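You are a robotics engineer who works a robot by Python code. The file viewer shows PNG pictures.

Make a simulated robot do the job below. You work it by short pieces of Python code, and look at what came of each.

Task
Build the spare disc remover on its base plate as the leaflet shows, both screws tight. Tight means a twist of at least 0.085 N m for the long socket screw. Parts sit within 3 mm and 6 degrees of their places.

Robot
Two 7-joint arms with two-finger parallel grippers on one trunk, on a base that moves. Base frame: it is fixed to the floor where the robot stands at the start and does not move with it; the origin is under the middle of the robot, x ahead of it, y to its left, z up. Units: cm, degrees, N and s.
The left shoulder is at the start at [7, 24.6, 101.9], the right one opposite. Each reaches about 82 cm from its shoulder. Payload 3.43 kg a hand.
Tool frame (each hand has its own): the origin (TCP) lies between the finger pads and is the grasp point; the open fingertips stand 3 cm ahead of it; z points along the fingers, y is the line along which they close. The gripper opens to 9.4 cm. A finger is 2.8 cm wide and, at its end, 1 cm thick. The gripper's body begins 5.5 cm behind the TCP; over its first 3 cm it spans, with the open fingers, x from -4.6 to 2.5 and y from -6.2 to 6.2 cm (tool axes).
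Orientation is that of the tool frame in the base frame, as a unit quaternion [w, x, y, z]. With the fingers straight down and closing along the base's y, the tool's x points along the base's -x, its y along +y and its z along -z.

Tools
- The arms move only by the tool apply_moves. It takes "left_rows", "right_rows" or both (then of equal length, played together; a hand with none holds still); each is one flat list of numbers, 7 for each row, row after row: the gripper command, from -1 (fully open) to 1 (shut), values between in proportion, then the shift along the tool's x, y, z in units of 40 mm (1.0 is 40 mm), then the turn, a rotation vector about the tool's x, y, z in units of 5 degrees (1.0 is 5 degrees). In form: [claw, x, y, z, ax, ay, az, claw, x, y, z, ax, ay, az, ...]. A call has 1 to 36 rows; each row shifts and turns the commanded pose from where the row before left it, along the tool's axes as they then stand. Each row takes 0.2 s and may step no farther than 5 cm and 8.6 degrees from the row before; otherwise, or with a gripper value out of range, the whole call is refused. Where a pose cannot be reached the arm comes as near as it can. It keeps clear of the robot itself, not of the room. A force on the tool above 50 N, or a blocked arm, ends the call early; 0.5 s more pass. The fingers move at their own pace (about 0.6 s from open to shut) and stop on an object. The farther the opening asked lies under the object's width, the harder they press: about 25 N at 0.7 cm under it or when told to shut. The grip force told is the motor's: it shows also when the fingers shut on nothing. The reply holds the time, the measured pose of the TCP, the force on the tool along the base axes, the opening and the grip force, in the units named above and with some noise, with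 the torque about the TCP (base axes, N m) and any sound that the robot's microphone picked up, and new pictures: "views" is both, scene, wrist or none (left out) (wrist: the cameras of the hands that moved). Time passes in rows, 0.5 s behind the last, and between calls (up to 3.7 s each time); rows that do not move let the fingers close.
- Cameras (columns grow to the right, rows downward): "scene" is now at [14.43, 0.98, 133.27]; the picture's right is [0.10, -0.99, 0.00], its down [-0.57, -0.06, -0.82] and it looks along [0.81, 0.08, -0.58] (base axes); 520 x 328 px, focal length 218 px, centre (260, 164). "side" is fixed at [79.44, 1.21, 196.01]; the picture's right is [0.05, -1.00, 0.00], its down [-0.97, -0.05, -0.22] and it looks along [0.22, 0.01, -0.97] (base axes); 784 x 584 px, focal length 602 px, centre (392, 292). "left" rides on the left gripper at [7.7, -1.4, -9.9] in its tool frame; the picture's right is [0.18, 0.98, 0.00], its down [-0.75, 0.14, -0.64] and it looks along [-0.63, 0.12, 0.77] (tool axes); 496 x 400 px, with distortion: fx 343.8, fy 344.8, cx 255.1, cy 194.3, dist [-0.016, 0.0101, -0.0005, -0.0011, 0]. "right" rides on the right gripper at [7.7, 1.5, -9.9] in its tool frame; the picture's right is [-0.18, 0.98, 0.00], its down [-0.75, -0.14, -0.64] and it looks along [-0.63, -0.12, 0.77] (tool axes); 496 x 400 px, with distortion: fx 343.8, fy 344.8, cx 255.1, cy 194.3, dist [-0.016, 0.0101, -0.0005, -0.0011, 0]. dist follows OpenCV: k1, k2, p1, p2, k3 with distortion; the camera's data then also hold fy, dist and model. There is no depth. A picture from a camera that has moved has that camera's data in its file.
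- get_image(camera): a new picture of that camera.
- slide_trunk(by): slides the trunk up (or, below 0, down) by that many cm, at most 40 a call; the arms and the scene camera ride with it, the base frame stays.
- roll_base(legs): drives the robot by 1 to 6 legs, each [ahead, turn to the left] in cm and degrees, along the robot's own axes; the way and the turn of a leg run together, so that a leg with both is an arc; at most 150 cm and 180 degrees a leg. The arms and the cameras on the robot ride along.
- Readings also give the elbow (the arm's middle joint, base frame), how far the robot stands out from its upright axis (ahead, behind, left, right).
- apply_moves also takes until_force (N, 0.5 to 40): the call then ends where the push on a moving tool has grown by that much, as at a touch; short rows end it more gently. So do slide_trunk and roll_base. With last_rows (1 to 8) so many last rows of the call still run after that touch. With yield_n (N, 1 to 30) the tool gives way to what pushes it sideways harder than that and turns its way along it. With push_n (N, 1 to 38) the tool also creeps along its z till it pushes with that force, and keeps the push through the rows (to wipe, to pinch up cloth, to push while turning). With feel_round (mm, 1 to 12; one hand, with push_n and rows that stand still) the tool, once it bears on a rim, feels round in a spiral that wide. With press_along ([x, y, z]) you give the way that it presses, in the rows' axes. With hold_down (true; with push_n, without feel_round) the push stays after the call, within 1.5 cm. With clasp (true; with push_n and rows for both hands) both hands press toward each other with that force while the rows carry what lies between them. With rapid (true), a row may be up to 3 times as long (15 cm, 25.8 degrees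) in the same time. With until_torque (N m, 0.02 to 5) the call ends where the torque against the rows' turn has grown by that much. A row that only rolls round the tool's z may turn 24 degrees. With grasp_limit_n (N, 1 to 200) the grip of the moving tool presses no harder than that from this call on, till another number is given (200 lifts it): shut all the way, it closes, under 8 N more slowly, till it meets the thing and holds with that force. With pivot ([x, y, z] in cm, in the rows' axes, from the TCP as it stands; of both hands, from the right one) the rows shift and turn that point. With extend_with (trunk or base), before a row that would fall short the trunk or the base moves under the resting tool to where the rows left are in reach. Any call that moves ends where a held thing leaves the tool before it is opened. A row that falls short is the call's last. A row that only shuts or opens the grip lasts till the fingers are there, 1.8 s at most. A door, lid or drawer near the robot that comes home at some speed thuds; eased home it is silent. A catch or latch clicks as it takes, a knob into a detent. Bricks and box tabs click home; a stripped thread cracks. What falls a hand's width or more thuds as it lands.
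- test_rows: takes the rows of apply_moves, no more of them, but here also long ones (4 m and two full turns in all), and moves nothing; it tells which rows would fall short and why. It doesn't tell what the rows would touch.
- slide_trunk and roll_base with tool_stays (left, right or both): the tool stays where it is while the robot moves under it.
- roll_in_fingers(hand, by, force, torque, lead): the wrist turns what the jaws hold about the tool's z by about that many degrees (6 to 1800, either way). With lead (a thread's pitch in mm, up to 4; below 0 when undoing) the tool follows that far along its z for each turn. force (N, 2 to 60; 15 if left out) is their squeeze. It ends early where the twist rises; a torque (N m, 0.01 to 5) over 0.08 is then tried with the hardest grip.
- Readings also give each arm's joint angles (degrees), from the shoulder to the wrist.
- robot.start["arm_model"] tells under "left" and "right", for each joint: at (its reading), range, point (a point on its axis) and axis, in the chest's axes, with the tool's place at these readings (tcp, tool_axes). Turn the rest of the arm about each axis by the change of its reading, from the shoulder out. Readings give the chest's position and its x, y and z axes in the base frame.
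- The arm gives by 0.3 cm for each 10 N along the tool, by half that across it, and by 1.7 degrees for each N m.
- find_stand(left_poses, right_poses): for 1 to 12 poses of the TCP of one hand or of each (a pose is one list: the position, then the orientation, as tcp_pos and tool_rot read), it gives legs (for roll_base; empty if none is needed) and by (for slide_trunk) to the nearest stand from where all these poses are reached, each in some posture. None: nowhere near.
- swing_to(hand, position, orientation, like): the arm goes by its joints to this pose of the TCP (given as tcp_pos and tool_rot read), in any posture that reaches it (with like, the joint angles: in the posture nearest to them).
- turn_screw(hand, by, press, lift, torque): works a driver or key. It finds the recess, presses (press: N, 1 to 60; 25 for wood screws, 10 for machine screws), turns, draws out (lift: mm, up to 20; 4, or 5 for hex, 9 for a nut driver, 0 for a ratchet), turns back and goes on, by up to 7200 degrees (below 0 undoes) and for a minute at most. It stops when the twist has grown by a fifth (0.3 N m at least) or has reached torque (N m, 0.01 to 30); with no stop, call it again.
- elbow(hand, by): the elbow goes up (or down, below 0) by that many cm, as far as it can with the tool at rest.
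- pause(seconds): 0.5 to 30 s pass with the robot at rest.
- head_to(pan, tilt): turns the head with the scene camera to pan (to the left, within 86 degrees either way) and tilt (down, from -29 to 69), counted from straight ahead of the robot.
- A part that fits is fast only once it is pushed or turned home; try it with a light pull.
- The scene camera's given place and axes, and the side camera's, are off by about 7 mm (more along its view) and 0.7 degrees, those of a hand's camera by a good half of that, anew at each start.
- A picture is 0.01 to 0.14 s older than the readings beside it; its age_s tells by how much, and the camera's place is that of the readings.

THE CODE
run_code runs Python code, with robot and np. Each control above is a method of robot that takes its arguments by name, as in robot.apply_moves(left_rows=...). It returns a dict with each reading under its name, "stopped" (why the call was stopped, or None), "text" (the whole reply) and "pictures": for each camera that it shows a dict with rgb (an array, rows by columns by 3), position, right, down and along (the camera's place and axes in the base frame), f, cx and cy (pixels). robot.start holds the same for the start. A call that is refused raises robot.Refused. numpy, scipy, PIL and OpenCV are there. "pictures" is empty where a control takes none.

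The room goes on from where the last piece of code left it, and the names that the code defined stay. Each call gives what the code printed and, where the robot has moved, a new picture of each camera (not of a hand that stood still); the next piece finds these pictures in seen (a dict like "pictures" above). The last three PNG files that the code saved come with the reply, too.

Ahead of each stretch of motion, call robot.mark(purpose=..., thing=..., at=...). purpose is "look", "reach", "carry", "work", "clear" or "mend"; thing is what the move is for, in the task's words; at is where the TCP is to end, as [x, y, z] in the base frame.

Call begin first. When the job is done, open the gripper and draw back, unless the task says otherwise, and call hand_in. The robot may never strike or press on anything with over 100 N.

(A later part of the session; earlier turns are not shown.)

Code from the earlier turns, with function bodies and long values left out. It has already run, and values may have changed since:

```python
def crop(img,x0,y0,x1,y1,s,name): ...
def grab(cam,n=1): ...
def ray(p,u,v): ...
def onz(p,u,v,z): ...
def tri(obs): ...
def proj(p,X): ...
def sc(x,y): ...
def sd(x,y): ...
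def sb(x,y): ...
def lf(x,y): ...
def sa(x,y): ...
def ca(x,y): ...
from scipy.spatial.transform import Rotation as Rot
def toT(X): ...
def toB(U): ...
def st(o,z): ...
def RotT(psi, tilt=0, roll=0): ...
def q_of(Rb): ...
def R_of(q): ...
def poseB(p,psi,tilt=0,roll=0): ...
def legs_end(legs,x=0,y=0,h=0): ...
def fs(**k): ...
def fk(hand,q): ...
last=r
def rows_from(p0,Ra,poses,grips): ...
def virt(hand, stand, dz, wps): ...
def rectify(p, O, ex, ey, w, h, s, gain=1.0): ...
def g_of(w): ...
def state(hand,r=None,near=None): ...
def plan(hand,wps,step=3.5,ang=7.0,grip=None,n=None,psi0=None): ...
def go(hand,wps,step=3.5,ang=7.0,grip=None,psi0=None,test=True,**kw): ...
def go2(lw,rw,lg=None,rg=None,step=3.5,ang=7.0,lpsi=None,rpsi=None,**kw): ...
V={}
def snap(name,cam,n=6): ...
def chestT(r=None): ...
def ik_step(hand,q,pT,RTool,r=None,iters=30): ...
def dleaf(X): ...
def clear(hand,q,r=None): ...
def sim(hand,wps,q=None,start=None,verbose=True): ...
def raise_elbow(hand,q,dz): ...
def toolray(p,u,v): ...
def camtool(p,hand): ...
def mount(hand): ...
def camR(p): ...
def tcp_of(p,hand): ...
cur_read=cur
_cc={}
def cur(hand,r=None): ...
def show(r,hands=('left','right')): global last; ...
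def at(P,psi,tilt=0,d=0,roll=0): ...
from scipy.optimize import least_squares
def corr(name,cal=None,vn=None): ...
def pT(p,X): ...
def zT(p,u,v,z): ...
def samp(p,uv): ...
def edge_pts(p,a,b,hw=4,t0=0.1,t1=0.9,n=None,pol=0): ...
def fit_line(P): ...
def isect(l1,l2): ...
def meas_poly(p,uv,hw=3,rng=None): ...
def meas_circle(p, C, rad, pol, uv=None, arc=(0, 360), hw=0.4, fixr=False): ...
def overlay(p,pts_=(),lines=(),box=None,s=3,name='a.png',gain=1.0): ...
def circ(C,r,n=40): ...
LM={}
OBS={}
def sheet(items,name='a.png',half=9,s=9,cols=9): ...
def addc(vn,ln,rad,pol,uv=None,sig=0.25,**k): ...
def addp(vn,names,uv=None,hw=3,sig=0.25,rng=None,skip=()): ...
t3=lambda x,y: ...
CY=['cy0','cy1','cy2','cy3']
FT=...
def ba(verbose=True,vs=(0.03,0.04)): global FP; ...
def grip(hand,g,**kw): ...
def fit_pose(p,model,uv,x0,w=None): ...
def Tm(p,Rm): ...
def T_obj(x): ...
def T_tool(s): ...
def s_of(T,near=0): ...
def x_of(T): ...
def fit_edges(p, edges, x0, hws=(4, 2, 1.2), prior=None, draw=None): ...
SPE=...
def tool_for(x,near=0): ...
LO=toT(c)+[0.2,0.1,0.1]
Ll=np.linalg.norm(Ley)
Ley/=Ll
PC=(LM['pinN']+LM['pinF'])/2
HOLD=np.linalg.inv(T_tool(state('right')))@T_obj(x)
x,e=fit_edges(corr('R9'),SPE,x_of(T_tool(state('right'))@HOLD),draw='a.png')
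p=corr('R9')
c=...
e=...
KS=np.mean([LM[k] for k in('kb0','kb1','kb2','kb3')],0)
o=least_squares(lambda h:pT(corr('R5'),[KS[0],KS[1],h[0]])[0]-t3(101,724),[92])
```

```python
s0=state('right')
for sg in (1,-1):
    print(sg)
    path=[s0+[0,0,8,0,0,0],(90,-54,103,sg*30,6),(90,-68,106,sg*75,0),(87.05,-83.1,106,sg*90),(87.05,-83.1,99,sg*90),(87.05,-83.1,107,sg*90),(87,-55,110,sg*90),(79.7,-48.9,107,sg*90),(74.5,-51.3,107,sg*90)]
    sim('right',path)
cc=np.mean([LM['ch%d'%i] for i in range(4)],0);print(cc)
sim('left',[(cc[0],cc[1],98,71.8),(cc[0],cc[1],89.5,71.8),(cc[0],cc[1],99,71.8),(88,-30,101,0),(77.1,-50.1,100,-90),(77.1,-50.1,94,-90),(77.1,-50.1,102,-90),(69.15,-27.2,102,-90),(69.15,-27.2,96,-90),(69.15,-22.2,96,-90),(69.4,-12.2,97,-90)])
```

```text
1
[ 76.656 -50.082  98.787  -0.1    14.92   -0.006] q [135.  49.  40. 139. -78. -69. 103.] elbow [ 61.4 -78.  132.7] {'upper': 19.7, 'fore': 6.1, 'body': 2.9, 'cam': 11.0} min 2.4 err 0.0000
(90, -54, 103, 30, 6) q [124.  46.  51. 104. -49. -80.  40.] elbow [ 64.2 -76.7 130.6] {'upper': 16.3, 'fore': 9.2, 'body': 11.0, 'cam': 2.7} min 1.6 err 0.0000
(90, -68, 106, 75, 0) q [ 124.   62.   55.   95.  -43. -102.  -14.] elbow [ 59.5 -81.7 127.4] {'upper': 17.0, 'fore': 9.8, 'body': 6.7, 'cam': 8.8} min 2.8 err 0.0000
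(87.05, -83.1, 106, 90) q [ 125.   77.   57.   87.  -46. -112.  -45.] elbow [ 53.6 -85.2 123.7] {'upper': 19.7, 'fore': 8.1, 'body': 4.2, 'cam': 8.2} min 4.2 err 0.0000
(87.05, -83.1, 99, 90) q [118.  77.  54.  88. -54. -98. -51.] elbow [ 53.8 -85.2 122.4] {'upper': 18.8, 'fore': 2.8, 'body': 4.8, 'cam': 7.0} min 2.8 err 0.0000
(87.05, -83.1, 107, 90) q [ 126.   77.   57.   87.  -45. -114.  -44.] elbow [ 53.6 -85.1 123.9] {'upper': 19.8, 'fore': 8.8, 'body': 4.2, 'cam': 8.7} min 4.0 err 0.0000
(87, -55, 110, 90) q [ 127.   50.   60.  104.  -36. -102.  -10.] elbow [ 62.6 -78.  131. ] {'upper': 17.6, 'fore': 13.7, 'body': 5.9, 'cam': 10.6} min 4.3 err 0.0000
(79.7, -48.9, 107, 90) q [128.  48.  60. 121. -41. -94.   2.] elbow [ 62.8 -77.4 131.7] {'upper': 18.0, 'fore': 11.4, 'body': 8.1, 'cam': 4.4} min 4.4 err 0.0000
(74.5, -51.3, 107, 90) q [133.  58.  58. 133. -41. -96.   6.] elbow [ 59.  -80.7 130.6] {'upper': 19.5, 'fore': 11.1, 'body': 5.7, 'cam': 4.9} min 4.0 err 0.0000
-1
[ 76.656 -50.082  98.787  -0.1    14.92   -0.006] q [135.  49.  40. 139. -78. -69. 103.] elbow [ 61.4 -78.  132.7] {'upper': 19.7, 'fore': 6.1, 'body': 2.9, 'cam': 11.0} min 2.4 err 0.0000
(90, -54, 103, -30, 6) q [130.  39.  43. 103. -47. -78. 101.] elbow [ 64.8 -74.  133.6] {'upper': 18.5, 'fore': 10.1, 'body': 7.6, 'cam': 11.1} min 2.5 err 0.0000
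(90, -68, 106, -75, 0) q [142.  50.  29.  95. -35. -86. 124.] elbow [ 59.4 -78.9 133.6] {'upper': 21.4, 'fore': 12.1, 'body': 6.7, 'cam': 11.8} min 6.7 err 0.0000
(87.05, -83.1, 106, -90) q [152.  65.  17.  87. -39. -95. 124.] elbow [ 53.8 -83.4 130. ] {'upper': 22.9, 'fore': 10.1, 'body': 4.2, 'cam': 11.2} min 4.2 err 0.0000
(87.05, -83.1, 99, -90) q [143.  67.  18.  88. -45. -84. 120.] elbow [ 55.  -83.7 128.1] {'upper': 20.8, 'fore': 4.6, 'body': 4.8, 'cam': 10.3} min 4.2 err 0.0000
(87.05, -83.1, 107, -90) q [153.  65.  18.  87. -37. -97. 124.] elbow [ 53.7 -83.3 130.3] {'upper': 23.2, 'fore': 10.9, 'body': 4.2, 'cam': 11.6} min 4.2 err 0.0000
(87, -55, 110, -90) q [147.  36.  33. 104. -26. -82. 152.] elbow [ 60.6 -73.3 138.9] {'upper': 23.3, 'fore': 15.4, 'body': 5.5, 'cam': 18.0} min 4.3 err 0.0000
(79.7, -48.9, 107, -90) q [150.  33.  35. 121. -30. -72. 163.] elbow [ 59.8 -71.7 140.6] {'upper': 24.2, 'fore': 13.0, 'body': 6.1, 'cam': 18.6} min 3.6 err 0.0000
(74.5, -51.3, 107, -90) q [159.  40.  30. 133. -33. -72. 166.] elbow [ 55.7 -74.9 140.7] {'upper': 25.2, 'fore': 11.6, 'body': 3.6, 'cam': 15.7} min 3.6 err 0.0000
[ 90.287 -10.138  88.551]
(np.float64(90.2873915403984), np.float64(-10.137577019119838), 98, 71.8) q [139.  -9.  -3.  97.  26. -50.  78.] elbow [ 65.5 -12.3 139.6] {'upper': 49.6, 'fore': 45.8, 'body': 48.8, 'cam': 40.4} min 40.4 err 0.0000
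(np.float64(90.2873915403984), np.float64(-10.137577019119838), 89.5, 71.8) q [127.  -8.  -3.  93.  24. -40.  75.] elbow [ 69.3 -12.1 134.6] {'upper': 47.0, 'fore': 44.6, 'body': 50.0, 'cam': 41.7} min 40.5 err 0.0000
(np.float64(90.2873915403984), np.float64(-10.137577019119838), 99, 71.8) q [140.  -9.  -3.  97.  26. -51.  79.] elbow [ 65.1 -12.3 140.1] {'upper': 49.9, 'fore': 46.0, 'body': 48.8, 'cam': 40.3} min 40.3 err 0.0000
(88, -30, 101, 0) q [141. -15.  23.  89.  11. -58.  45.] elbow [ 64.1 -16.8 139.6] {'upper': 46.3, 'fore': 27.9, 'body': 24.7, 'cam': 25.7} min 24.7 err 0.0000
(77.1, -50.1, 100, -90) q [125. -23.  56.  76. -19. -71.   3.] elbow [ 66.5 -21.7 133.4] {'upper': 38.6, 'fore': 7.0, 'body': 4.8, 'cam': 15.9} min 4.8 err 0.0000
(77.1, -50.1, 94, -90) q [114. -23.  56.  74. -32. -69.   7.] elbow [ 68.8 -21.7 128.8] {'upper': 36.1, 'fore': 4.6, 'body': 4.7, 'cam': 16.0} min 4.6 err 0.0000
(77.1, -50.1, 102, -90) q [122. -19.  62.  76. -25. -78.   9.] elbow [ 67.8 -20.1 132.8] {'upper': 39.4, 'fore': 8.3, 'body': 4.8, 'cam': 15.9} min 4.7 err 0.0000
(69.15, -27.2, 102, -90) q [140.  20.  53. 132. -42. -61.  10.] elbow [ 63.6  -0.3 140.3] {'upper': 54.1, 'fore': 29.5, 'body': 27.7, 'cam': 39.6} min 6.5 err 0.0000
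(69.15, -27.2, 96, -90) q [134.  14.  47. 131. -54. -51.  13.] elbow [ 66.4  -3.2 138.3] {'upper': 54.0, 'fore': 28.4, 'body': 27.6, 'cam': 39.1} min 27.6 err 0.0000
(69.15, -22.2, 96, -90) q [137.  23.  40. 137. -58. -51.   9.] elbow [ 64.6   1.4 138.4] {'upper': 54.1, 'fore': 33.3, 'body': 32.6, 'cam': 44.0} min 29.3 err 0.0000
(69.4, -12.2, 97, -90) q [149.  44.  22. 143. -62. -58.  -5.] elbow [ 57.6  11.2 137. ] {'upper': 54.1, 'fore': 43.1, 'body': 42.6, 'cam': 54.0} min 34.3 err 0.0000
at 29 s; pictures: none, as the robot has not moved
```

```python
robot.mark(purpose="clear",thing="spacer block",at=list(toB([87.05,-82,106])))
grip('right',g_of(5.7))
s0=state('right')
go('right',[s0+[0,0,4,0,0,0],s0+[2,0.5,9,0,0,0],(90,-54,103,-35,6),(89.5,-68,106,-75,0),(87.05,-82,106,-90)])
robot.mark(purpose="reach",thing="cylinder",at=list(toB([cc[0],cc[1],89.5])))
go('left',[(cc[0],cc[1],96.5,71.8)])
snap('R10','right');snap('L4','left')
overlay(V['R10'],box=(0,0,496,300),name='b.png')
p=corr('L4');overlay(p,lines=[pT(p,circ(LM['ch%d'%i],.33)) for i in range(4)],box=(0,0,496,300))
```

```text
t 29.4 stopped: None chest z 119.92
  right cam-pose [ 76.636 -49.875  90.824  -0.091  14.969   0.044] read [ 76.569 -50.057  90.71 ] F [-0.969 -0.201 -0.2  ] M [-0.014  0.033  0.01 ] w 5.69 g 0.0
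     q [120.4, 44.0, 37.3, 134.7, -97.0, -62.5, 111.1] elbow [ 65.519 -76.06  129.04 ] {'upper': 14.4, 'fore': 1.7, 'body': 3.4, 'cam': 9.5}
  extra {'left_mean force': [-0.09, -0.13, 0.21], 'right_mean force': [0.84, -0.38, -0.63], "right joints allow a turn about the tool's z of": [60.0, -350.0]}
t 34.2 stopped: None chest z 119.99
  right cam-pose [ 86.811 -82.086 105.834 -89.833   0.069   0.201] read [ 86.969 -82.11  105.91 ] F [-0.86  -0.034  0.1  ] M [-0.003  0.014  0.02 ] w 5.69 g 0.1
     q [153.2, 65.4, 17.0, 89.2, -39.4, -94.3, 125.3] elbow [ 53.636 -83.294 129.89 ] {'upper': 23.2, 'fore': 10.1, 'body': 4.0, 'cam': 11.0}
  extra {"right joints allow a turn about the tool's z of": [110.0, -310.0]}
t 36.9 stopped: None chest z 119.99
  left cam-pose [ 90.408 -10.129  96.431  71.995   0.134   0.112] read [ 90.298 -10.105  96.48 ] F [ 1.149 -1.712 -0.3  ] M [0.005 0.008 0.03 ] w 9.39 g 0.0
     q [136.7, -9.2, -3.3, 96.3, 26.0, -48.0, 77.6] elbow [ 66.614 -12.829 138.82 ] {'upper': 48.9, 'fore': 45.4, 'body': 48.8, 'cam': 40.4}
  extra {"left joints allow a turn about the tool's z of": [310.0, -50.0]}
at 37 s; pictures: scene, right, left, side, b.png, a.png
```

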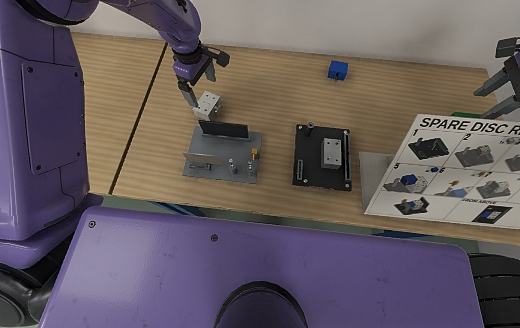

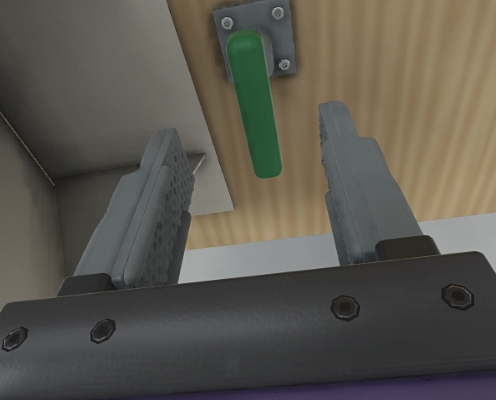

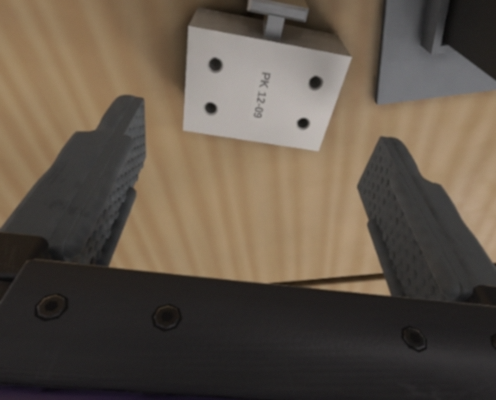

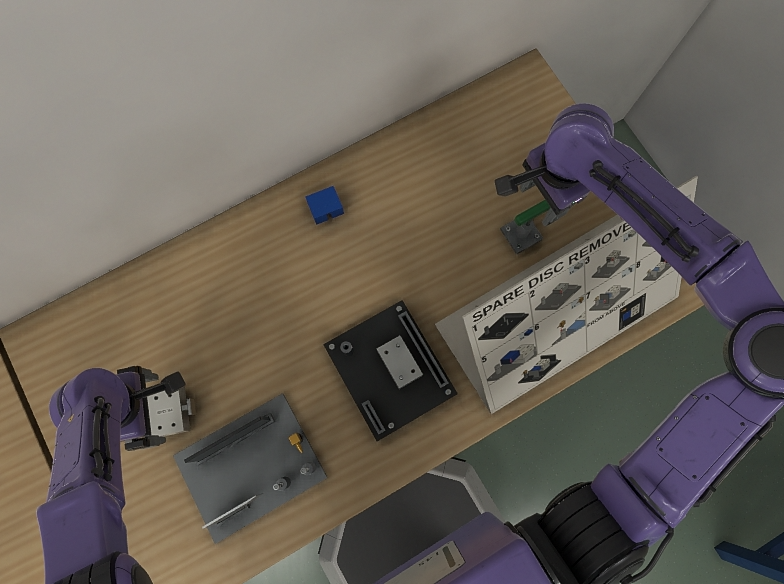

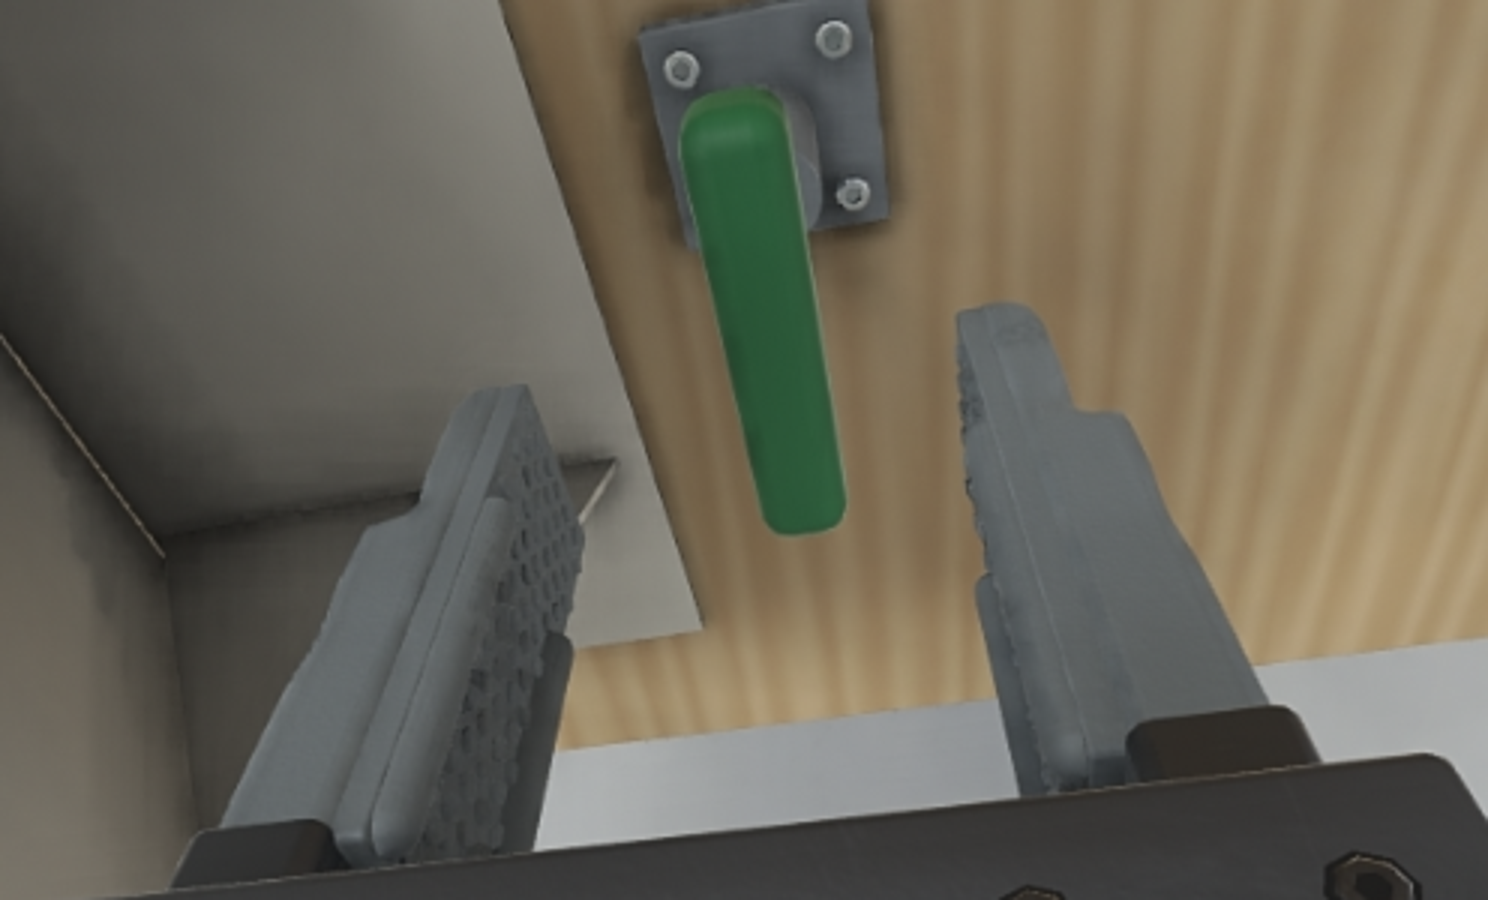

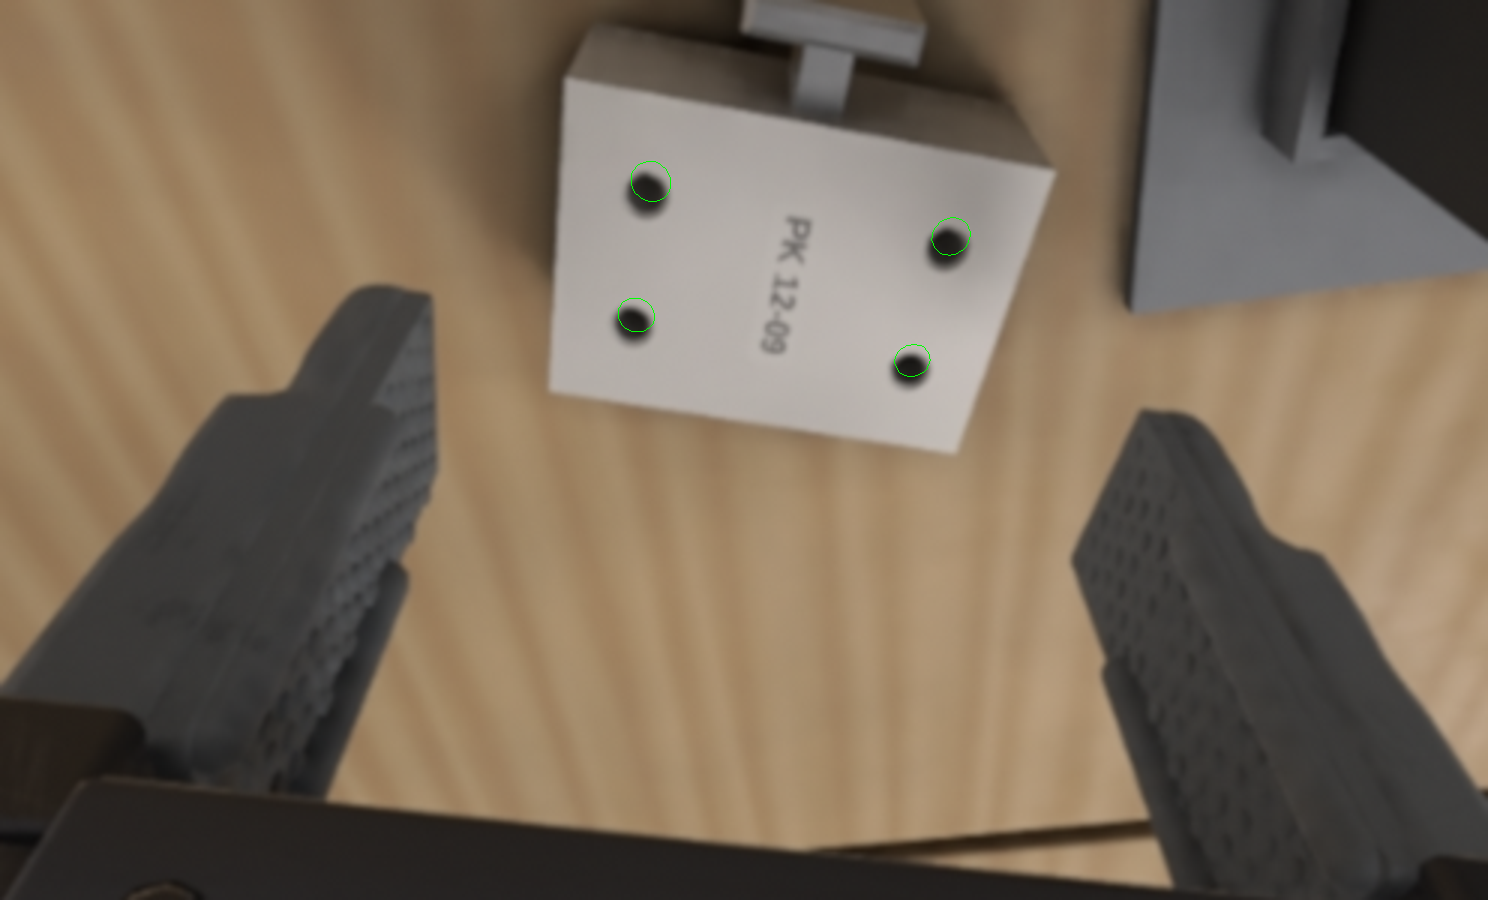

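```python
def cur(hand,r=None):
    if r is not None and r is not last: return cur_read(hand,r)
    if _cc.get(hand,(None,))[0] is not last:
        p1,Ra=tcp_of(robot.get_image(camera=hand)['pictures'][hand],hand);p2,Rb=cur_read(hand,last)
        _cc[hand]=(last,((p1+p2)/2,Rot.from_matrix([Ra,Rb]).mean().as_matrix()))
    return _cc[hand][1]
_cc.clear()
def snap(name,cam,n=6):
    p=grab(cam,n); p['cam']=cam
    if cam in('left','right'):
        t,Rm=cur(cam); m,Rc=mount(cam); p['tcp']=(t,Rm); p['w']=last[cam+'_gripper_width']; p['position']=t+Rm@m; p['right'],p['down'],p['along']=(Rm@Rc).T; p['state']=state(cam)
    V[name]=p; return p
snap('R10','right');snap('L4','left',10);snap('S1','side',10)
addp('L4',CY,[t3(549,391),t3(566,76),t3(1056,171),t3(956,454)],hw=2)
for i,uv in enumerate([t3(634,324),t3(648,193),t3(948,248),t3(910,370)]): addc('L4','ch%d'%i,.33,1,uv,sig=.6)
OBS[('L4','rBL')]=(*t3(1133,313),.6)
for ln,uv in [('kb2',t3(681,69)),('kb0',t3(833,39)),('kb3',t3(853,194))]: addc('R10',ln,.45,-1,uv,hw=.25,sig=.4)
FT+=[('left',*t3(431,294),1,-1,9.39),('left',*t3(438,468),-1,-1,9.39),('left',*t3(1143,409),1,1,9.39),('left',*t3(1071,560),-1,1,9.39)]
OBS[('R9','pinN')]=(*t3(830,472),.7);OBS[('R9','pinF')]=(*t3(711,731),.7);OBS[('R9','bBL')]=(*t3(1272,609),.5);OBS[('R9','pBL')]=(*t3(1310,618),.5)
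ba(CY+['pinN','pinF','kb0','kb1','scr1','scr2'],vs=(0.07,0.08))
cc=np.mean([LM[n] for n in CY],0);d=LM['cy0']-LM['cy3']+LM['cy1']-LM['cy2'];print(cc,np.degrees(np.arctan2(d[1],d[0])),np.linalg.norm(d)/2,np.linalg.norm(LM['cy0']-LM['cy1']),np.mean([LM['ch%d'%i] for i in range(4)],0))
```

```text
L4 ch0 [93.201 -9.6   88.551] 0.306
L4 ch1 [ 92.444 -11.884  88.552] 0.323
L4 ch2 [ 87.44  -10.229  88.552] 0.349
L4 ch3 [88.195 -7.959 88.55 ] 0.315
R10 kb2 [ 85.036 -81.114  86.321] 0.441
R10 kb0 [ 89.031 -81.116  86.32 ] 0.443
R10 kb3 [ 89.026 -85.115  86.321] 0.442
S0 rms 0.16 vn None []
R5 rms 0.13 vn [-0.007  0.059 -0.    -0.031  0.048 -0.03 ] []
R3 rms 0.11 vn [-0.132 -0.039 -0.124 -0.023  0.128 -0.063] []
R2 rms 0.09 vn [-0.126 -0.031 -0.02   0.016  0.003 -0.126] []
R4 rms 0.17 vn [ 0.019  0.031  0.026  0.025  0.044 -0.016] []
L1 rms 0.07 vn [ 0.01   0.11   0.089 -0.126 -0.029  0.027] []
L2 rms 0.36 vn [ 0.004  0.046  0.203 -0.11   0.113 -0.084] [('cy2', [-0.1, 1.2])]
L0 rms 0.30 vn [-0.028 -0.017 -0.024  0.    -0.004 -0.006] []
R6 rms 0.09 vn [-0.023 -0.017 -0.006  0.006 -0.034 -0.013] []
R8 rms 0.12 vn [ 0.063  0.051  0.009 -0.058 -0.039  0.06 ] []
L4 rms 0.36 vn [-0.001 -0.007 -0.009  0.012 -0.011  0.035] []
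R10 rms 0.10 vn [-0.    -0.006 -0.003  0.005 -0.004  0.004] []
R9 rms 0.18 vn [ 0.007 -0.101  0.012  0.02  -0.02  -0.007] []
left [-0.239 -0.244  0.383 -0.251 -0.05   0.493] +- [0.059 0.079 0.099 0.188 0.181 0.143]
right [ 0.193 -0.194  0.226 -0.46  -0.041 -0.289] +- [0.037 0.07  0.085 0.118 0.115 0.095]
side [ 0.096 -0.276 -0.073  0.13  -0.003 -0.24 ] +- [0.327 0.37  0.158 0.188 0.167 0.074]
scene [-0.  0. -0. -0. -0. -0.] +- [0.6 0.6 0.9 0.6 0.6 0.6]
finger [1.348 0.107 2.955]
cy0 [94.993 -8.569 88.341] [0.074 0.072 0.15 ]
cy1 [ 93.232 -13.984  88.341] [0.069 0.06  0.15 ]
cy2 [ 85.452 -11.44   88.336] [0.065 0.062 0.15 ]
cy3 [87.249 -6.028 88.34 ] [0.067 0.079 0.15 ]
kb0 [ 89.061 -81.067  86.398] [0.056 0.076 0.123]
kb1 [ 85.08  -85.073  86.399] [0.078 0.1   0.124]
pinF [ 79.672 -51.266  91.246] [0.05  0.04  0.115]
pinN [ 74.474 -48.877  91.248] [0.045 0.04  0.115]
scr1 [ 69.127 -22.207  93.957] [0.061 0.065 0.145]
scr2 [ 69.136 -27.174  93.957] [0.069 0.071 0.145]
[ 90.231 -10.005  88.34 ] -18.138279159043645 8.167659825880078 5.694381855158617 [ 90.24  -10.02   88.341]
at 37 s; pictures: none, as the robot has not moved
```

```python
go('left',[(cc[0],cc[1],92.5,71.85),(cc[0],cc[1],89.4,71.85)],step=1.8)
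snap('L5','left',10)
assert np.linalg.norm(last['left_force'])<4
grip('left',1.0)
snap('L6','left',10)
overlay(V['L5'],lines=[pT(corr('L5'),[LM[n] for n in CY+['cy0']])],box=(0,0,496,300))
overlay(V['L6'],box=(0,0,496,300),name='b.png')
```

```text
t 38.4 stopped: None chest z 119.99
  left cam-pose [90.143 -9.998 89.452 71.356 -0.166 -0.165] read [ 90.174 -10.095  89.51 ] F [-0.243 -0.917  0.2  ] M [-0.011 -0.017  0.01 ] w 9.39 g 0.2
     q [126.7, -8.2, -3.5, 93.5, 24.5, -39.3, 73.4] elbow [ 69.045 -11.842 134.52 ] {'upper': 47.1, 'fore': 44.8, 'body': 50.2, 'cam': 41.8}
  extra {"left joints allow a turn about the tool's z of": [310.0, -80.0]}
t 39.4 stopped: None chest z 119.99
  left cam-pose [ 90.125 -10.038  89.428  71.44   -0.159  -0.18 ] read [ 90.146 -10.137  89.49 ] F [-0.055 -0.084  1.4  ] M [ 0.113  0.153 -0.01 ] w 7.98 g 25.1
     q [126.6, -8.3, -3.5, 93.5, 24.6, -39.2, 73.4] elbow [ 69.191 -12.476 134.74 ] {'upper': 47.1, 'fore': 44.7, 'body': 50.1, 'cam': 41.7}
  extra {'left_mean force': [0.16, 0.43, 0.49], 'right_mean force': [0.23, 0.01, 0.05], "left joints allow a turn about the tool's z of": [310.0, -80.0]}
at 39 s; pictures: scene, left, side, a.png, b.png
```

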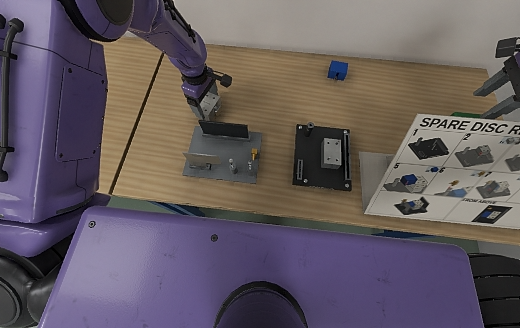

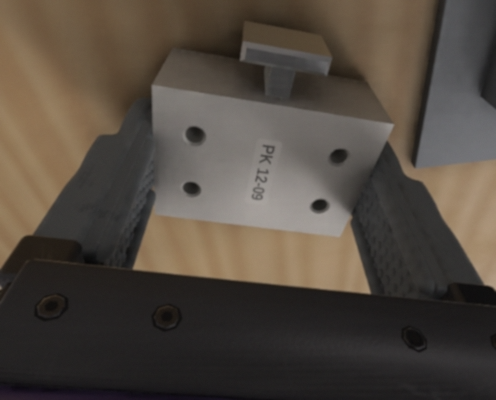

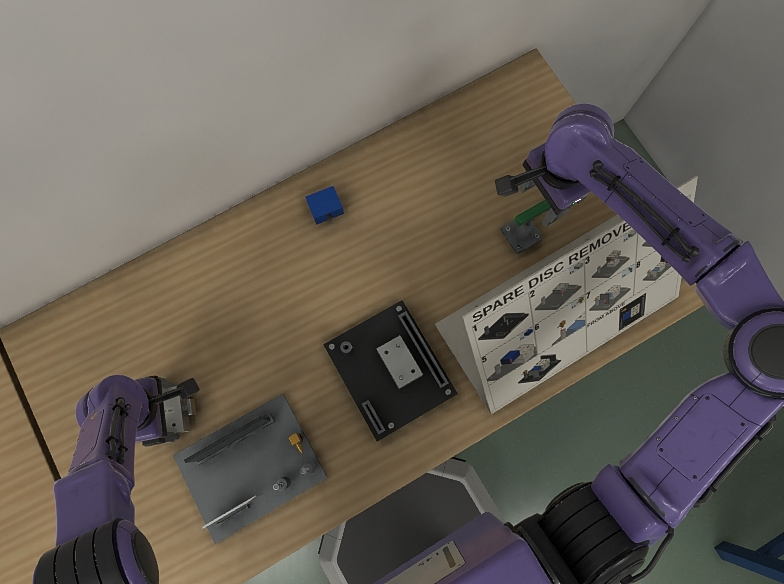

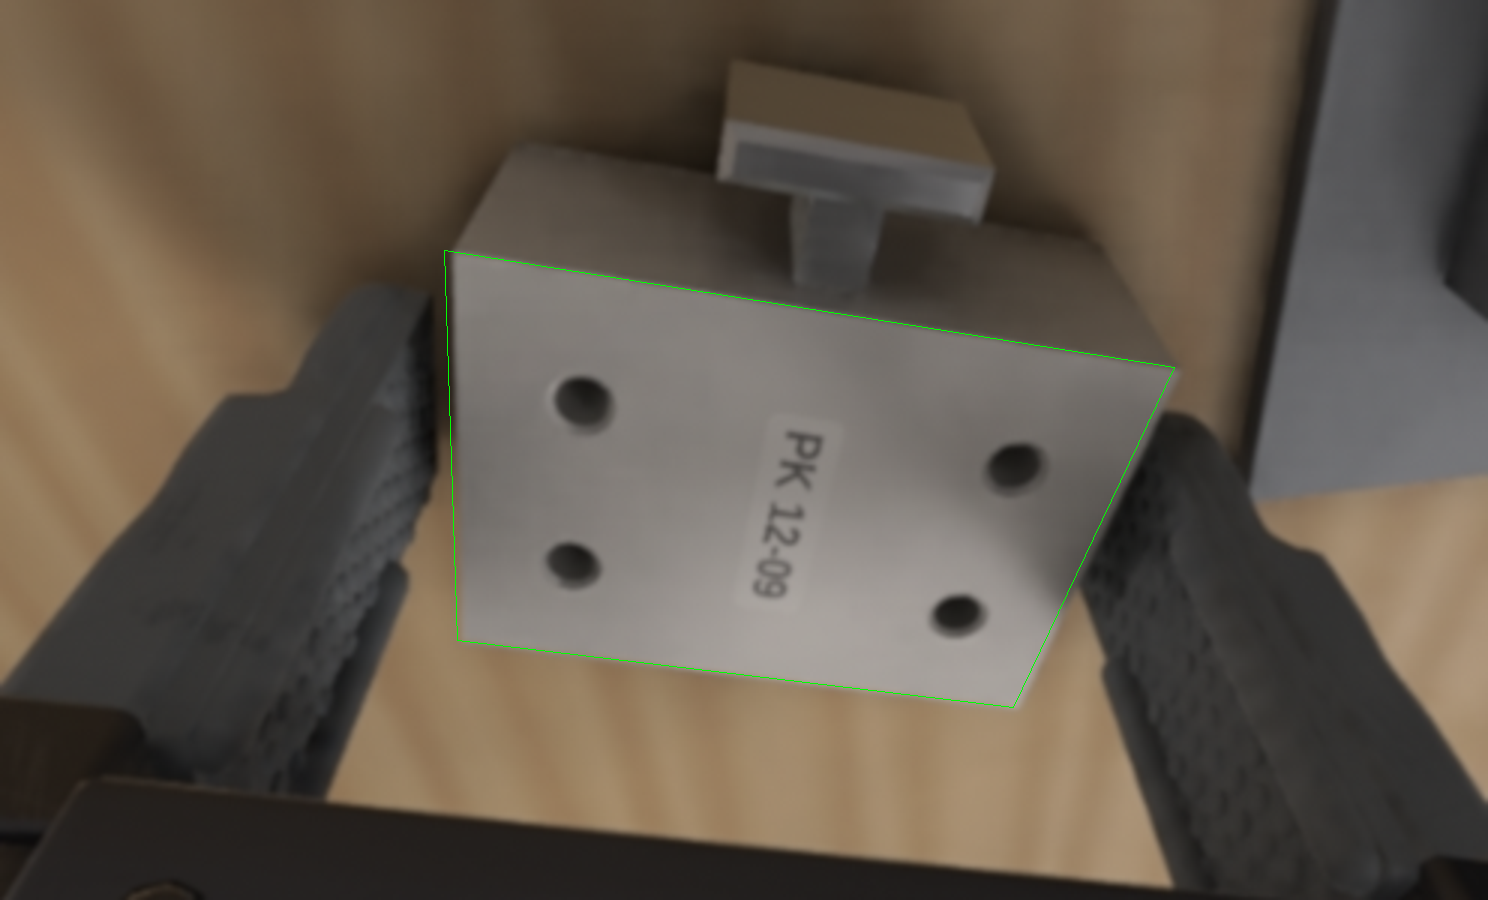

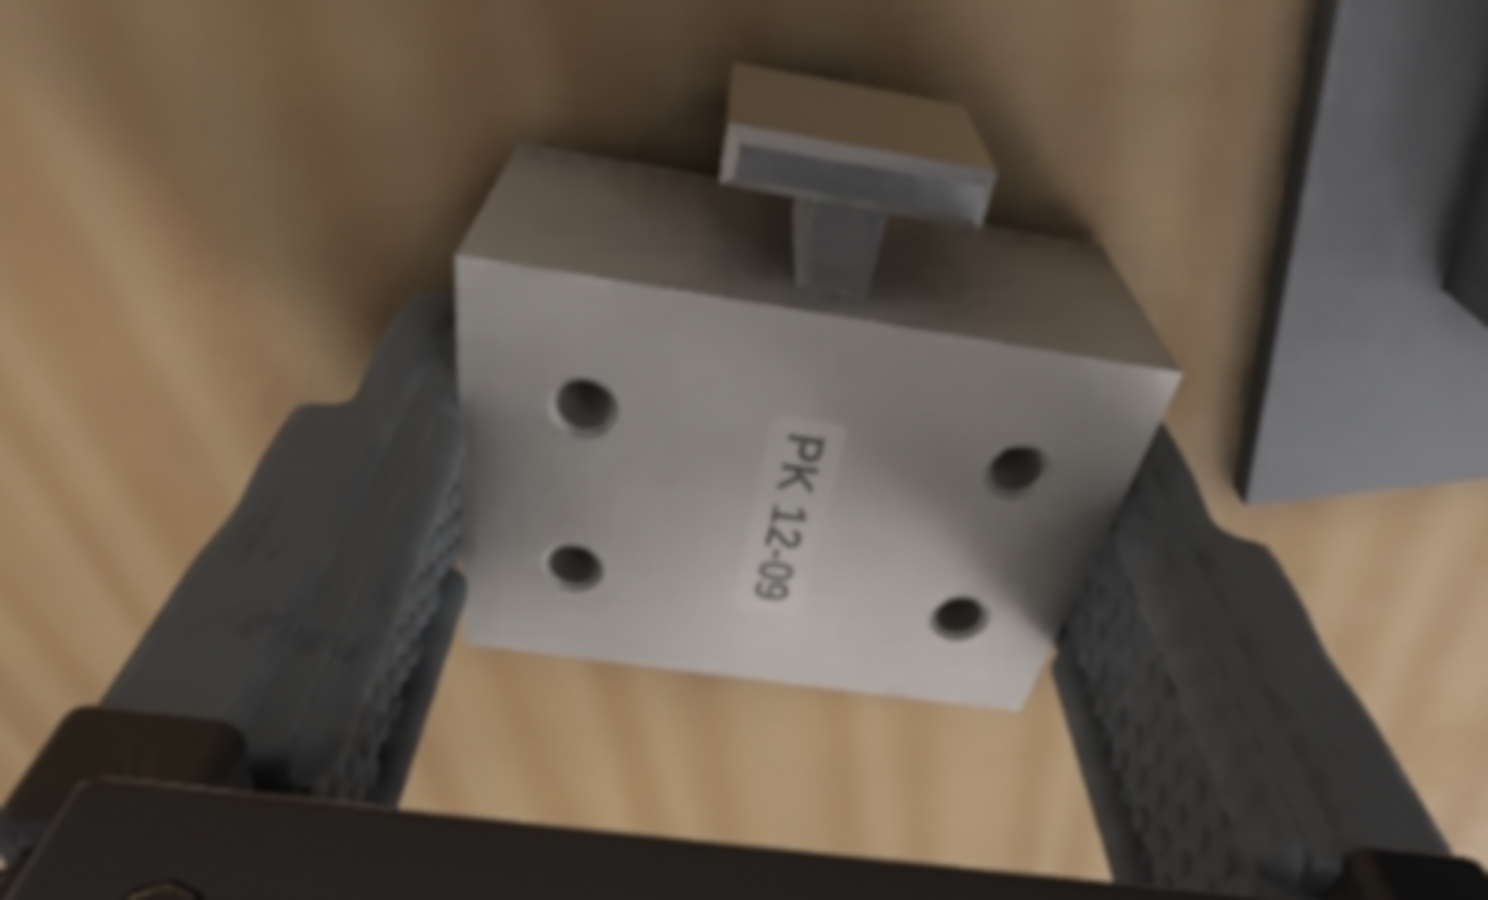

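```python
addp('L5',CY,[t3(462,644),t3(452,252),t3(1179,369),t3(1017,710)],hw=2,sig=.4)
for i,uv in enumerate([t3(573,566),t3(582,405),t3(1016,469),t3(959,616)]): addc('L5','ch%d'%i,.33,1,uv,sig=.8)
OBS[('L5','rBL')]=(*t3(1250,502),.8)
ba(CY+['ch0','ch1','ch2','ch3'],vs=(0.07,0.08))
def cyl_fit(vn,x0,flat=True):
    p=corr(vn); HM=np.array([(-2.6,-1.2,-.05),(-2.6,1.2,-.05),(2.6,1.2,-.05),(2.6,-1.2,-.05)])
    T0=T_obj(np.array(x0,float)); W_=lambda M,T:(np.array(M)@T[:3,:3].T+T[:3,3])
    huv=np.array([meas_circle(p,c,.33,1)[0] for c in W_(HM,T0)])
    CM=lambda a,b:np.array([(-a,-b,0),(-a,b,0),(a,b,0),(a,-b,0)])
    cuv=meas_poly(p,pT(p,W_(CM(4.03,2.82),T0)),3,{0:(0.6,0.95),2:(0.05,0.6)})
    def f(x):
        T=T_obj(x[:6]); return np.r_[(pT(p,W_(HM,T))-huv).ravel()/.6,(pT(p,W_(CM(*x[6:]),T))-cuv).ravel()/.3,(x[4:6]-np.array(x0)[4:6])/(0.15 if flat else 2),(x[6:]-[4.02,2.82])/.02]
    o=least_squares(f,np.r_[x0,4.02,2.82],loss='soft_l1'); print('cyl',o.x,np.round(o.fun,1)); return o.x[:6],cuv
x,cuv6=cyl_fit('L6',[90.2,-10,88.3,161.7,0,0])
p=corr('L6');T=T_obj(x)
f=lambda h:np.r_[pT(p,(T@[-4.0,2.8,-h[0],1])[:3])[0]-t3(521,143),pT(p,(T@[4.0,2.8,-h[0],1])[:3])[0]-t3(1097,243)]
o=least_squares(f,[3.2]);print('height',o.x,o.fun);HC=o.x[0]
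FLP=[t3(721,183),t3(982,226),t3(996,175),t3(728,121),t3(733,62),t3(962,104),t3(799,285),t3(868,296)]
f=lambda a:(pT(p,[(T@[*q,1])[:3] for q in [(-a[0],a[1],a[3]),(a[0],a[1],a[3]),(a[0],a[2],a[3]),(-a[0],a[2],a[3]),(-a[0],a[2],a[4]),(a[0],a[2],a[4]),(-a[5],2.8,a[3]+.1),(a[5],2.8,a[3]+.1)]])-FLP).ravel()
o=least_squares(f,[1.4,3.7,4.2,-.5,-3,.4]);print('flange',o.x,o.fun)
HOLD=np.linalg.inv(T_tool(state('left')))@T
PC=(LM['pinN']+LM['pinF'])/2
s0=state('left');tg=tool_for([PC[0],PC[1],97.6+HC,0,0,0],-90);print(tg)
robot.mark(purpose="carry",thing="cylinder",at=list(toB(tool_for([PC[0],PC[1],89.85+HC,0,0,0],-90)[:3])))
go('left',[s0+[0,-0.5,6,-3,0,0],(90,-17,100.5,45),(86,-35,102,-30),tg],step=3,ang=7)
snap('L7','left',10)
x,cuv=cyl_fit('L7',x_of(T_tool(state('left'))@HOLD));print(cuv-cuv6)
p=corr('L7');overlay(p,lines=[pT(p,circ(LM[n],r_)) for n,r_ in [('pinN',.29),('post',1),('bBL',.49),('bBR',.49)]],box=(0,0,496,300))
```

```text
L5 ch0 [93.035 -9.623 88.339] 0.366
L5 ch1 [ 92.264 -12.005  88.34 ] 0.32
L5 ch2 [ 87.268 -10.363  88.343] 0.315
L5 ch3 [88.019 -7.962 88.34 ] 0.377
S0 rms 0.16 vn None []
R5 rms 0.13 vn [-0.009  0.057 -0.001 -0.031  0.047 -0.031] []
R3 rms 0.11 vn [-0.131 -0.039 -0.121 -0.02   0.127 -0.066] []
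R2 rms 0.09 vn [-0.128 -0.031 -0.017  0.018  0.003 -0.127] []
R4 rms 0.17 vn [ 0.019  0.028  0.026  0.026  0.043 -0.018] []
L1 rms 0.07 vn [ 0.013  0.107  0.088 -0.123 -0.024  0.023] []
L2 rms 0.39 vn [ 0.005  0.044  0.164 -0.099  0.105 -0.082] [('cy2', [-0.1, 1.4])]
L0 rms 0.32 vn [-0.04  -0.01  -0.03  -0.008 -0.011 -0.003] []
R6 rms 0.09 vn [-0.026 -0.019 -0.007  0.005 -0.034 -0.013] []
R8 rms 0.12 vn [ 0.064  0.052  0.008 -0.058 -0.038  0.06 ] []
L4 rms 0.32 vn [ 0.03  -0.002 -0.017  0.01  -0.01   0.063] []
R10 rms 0.10 vn [-0.002 -0.006 -0.003  0.005 -0.005  0.004] []
R9 rms 0.18 vn [ 0.008 -0.1    0.011  0.02  -0.019 -0.007] []
L5 rms 0.35 vn [-0.045 -0.004  0.02   0.007 -0.003 -0.03 ] []
left [-0.242 -0.242  0.375 -0.251 -0.048  0.487] +- [0.055 0.075 0.096 0.166 0.17  0.134]
right [ 0.19  -0.191  0.213 -0.457 -0.028 -0.303] +- [0.037 0.07  0.082 0.118 0.113 0.094]
side [ 0.056 -0.28  -0.073  0.122  0.017 -0.265] +- [0.323 0.367 0.15  0.186 0.165 0.067]
scene [ 0. -0. -0.  0. -0. -0.] +- [0.6 0.6 0.9 0.6 0.6 0.6]
finger [1.349 0.11  2.954]
ch0 [93.065 -9.687 88.389] [0.058 0.061 0.13 ]
ch1 [ 92.306 -12.009  88.388] [0.057 0.057 0.13 ]
ch2 [ 87.329 -10.374  88.39 ] [0.054 0.057 0.129]
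ch3 [88.09  -8.069 88.391] [0.056 0.061 0.13 ]
cy0 [94.95  -8.586 88.39 ] [0.06  0.063 0.13 ]
cy1 [ 93.192 -13.994  88.39 ] [0.057 0.052 0.13 ]
cy2 [ 85.424 -11.447  88.386] [0.054 0.055 0.129]
cy3 [87.23  -6.048 88.389] [0.055 0.07  0.13 ]
cyl [ 90.105 -10.112  88.51  161.864   0.005   0.13    4.026   2.82 ] [-0.5  0.1 -0.4  0.7 -0.2  0.8  0.2  0.4 -1.3 -0.2  1.4 -0.1 -0.8 -0.6  3.7  0.1  0.   0.9  0.3 -0. ]
height [3.726] [ 0.452 -0.312  0.616  0.098]
flange [ 1.432  3.775  4.368 -0.698 -3.14   0.397] [-0.941 -0.675 -1.237  0.198 -0.317 -1.073 -0.57   0.618 -0.358 -0.141 -0.338  0.27  -0.629  0.673 -0.658  0.796]
[ 77.066 -50.143 102.244 -90.424  -0.029  -0.174]
t 45.2 stopped: None chest z 119.93
  left cam-pose [ 77.185 -50.076 102.171 -90.216   0.318  -0.101] read [ 77.13  -50.115 102.24 ] F [ 0.797  1.032 -3.4  ] M [-0.019 -0.011  0.   ] w 7.97 g 25.0
     q [122.5, -19.1, 62.1, 75.6, -24.5, -77.7, 7.9] elbow [ 67.754 -20.146 133.13 ] {'upper': 39.6, 'fore': 8.5, 'body': 4.8, 'cam': 16.0}
  extra {"left joints allow a turn about the tool's z of": [220.0, 0.0]}
cyl [ 77.174 -50.002 101.259   0.141  -0.09   -0.296   4.019   2.819] [ 0.2  0.7 -0.6  1.  -0.3  1.   0.1  0.9 -1.2 -0.4  0.8 -0.1 -0.3 -0.7  0.6 -0.2 -0.1  0.3 -0.1 -0. ]
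[[-0.168 -0.097]
 [ 0.173 -0.207]
 [-0.427  0.102]
 [ 0.535  0.115]]
at 45 s; pictures: scene, left, side, a.png
```

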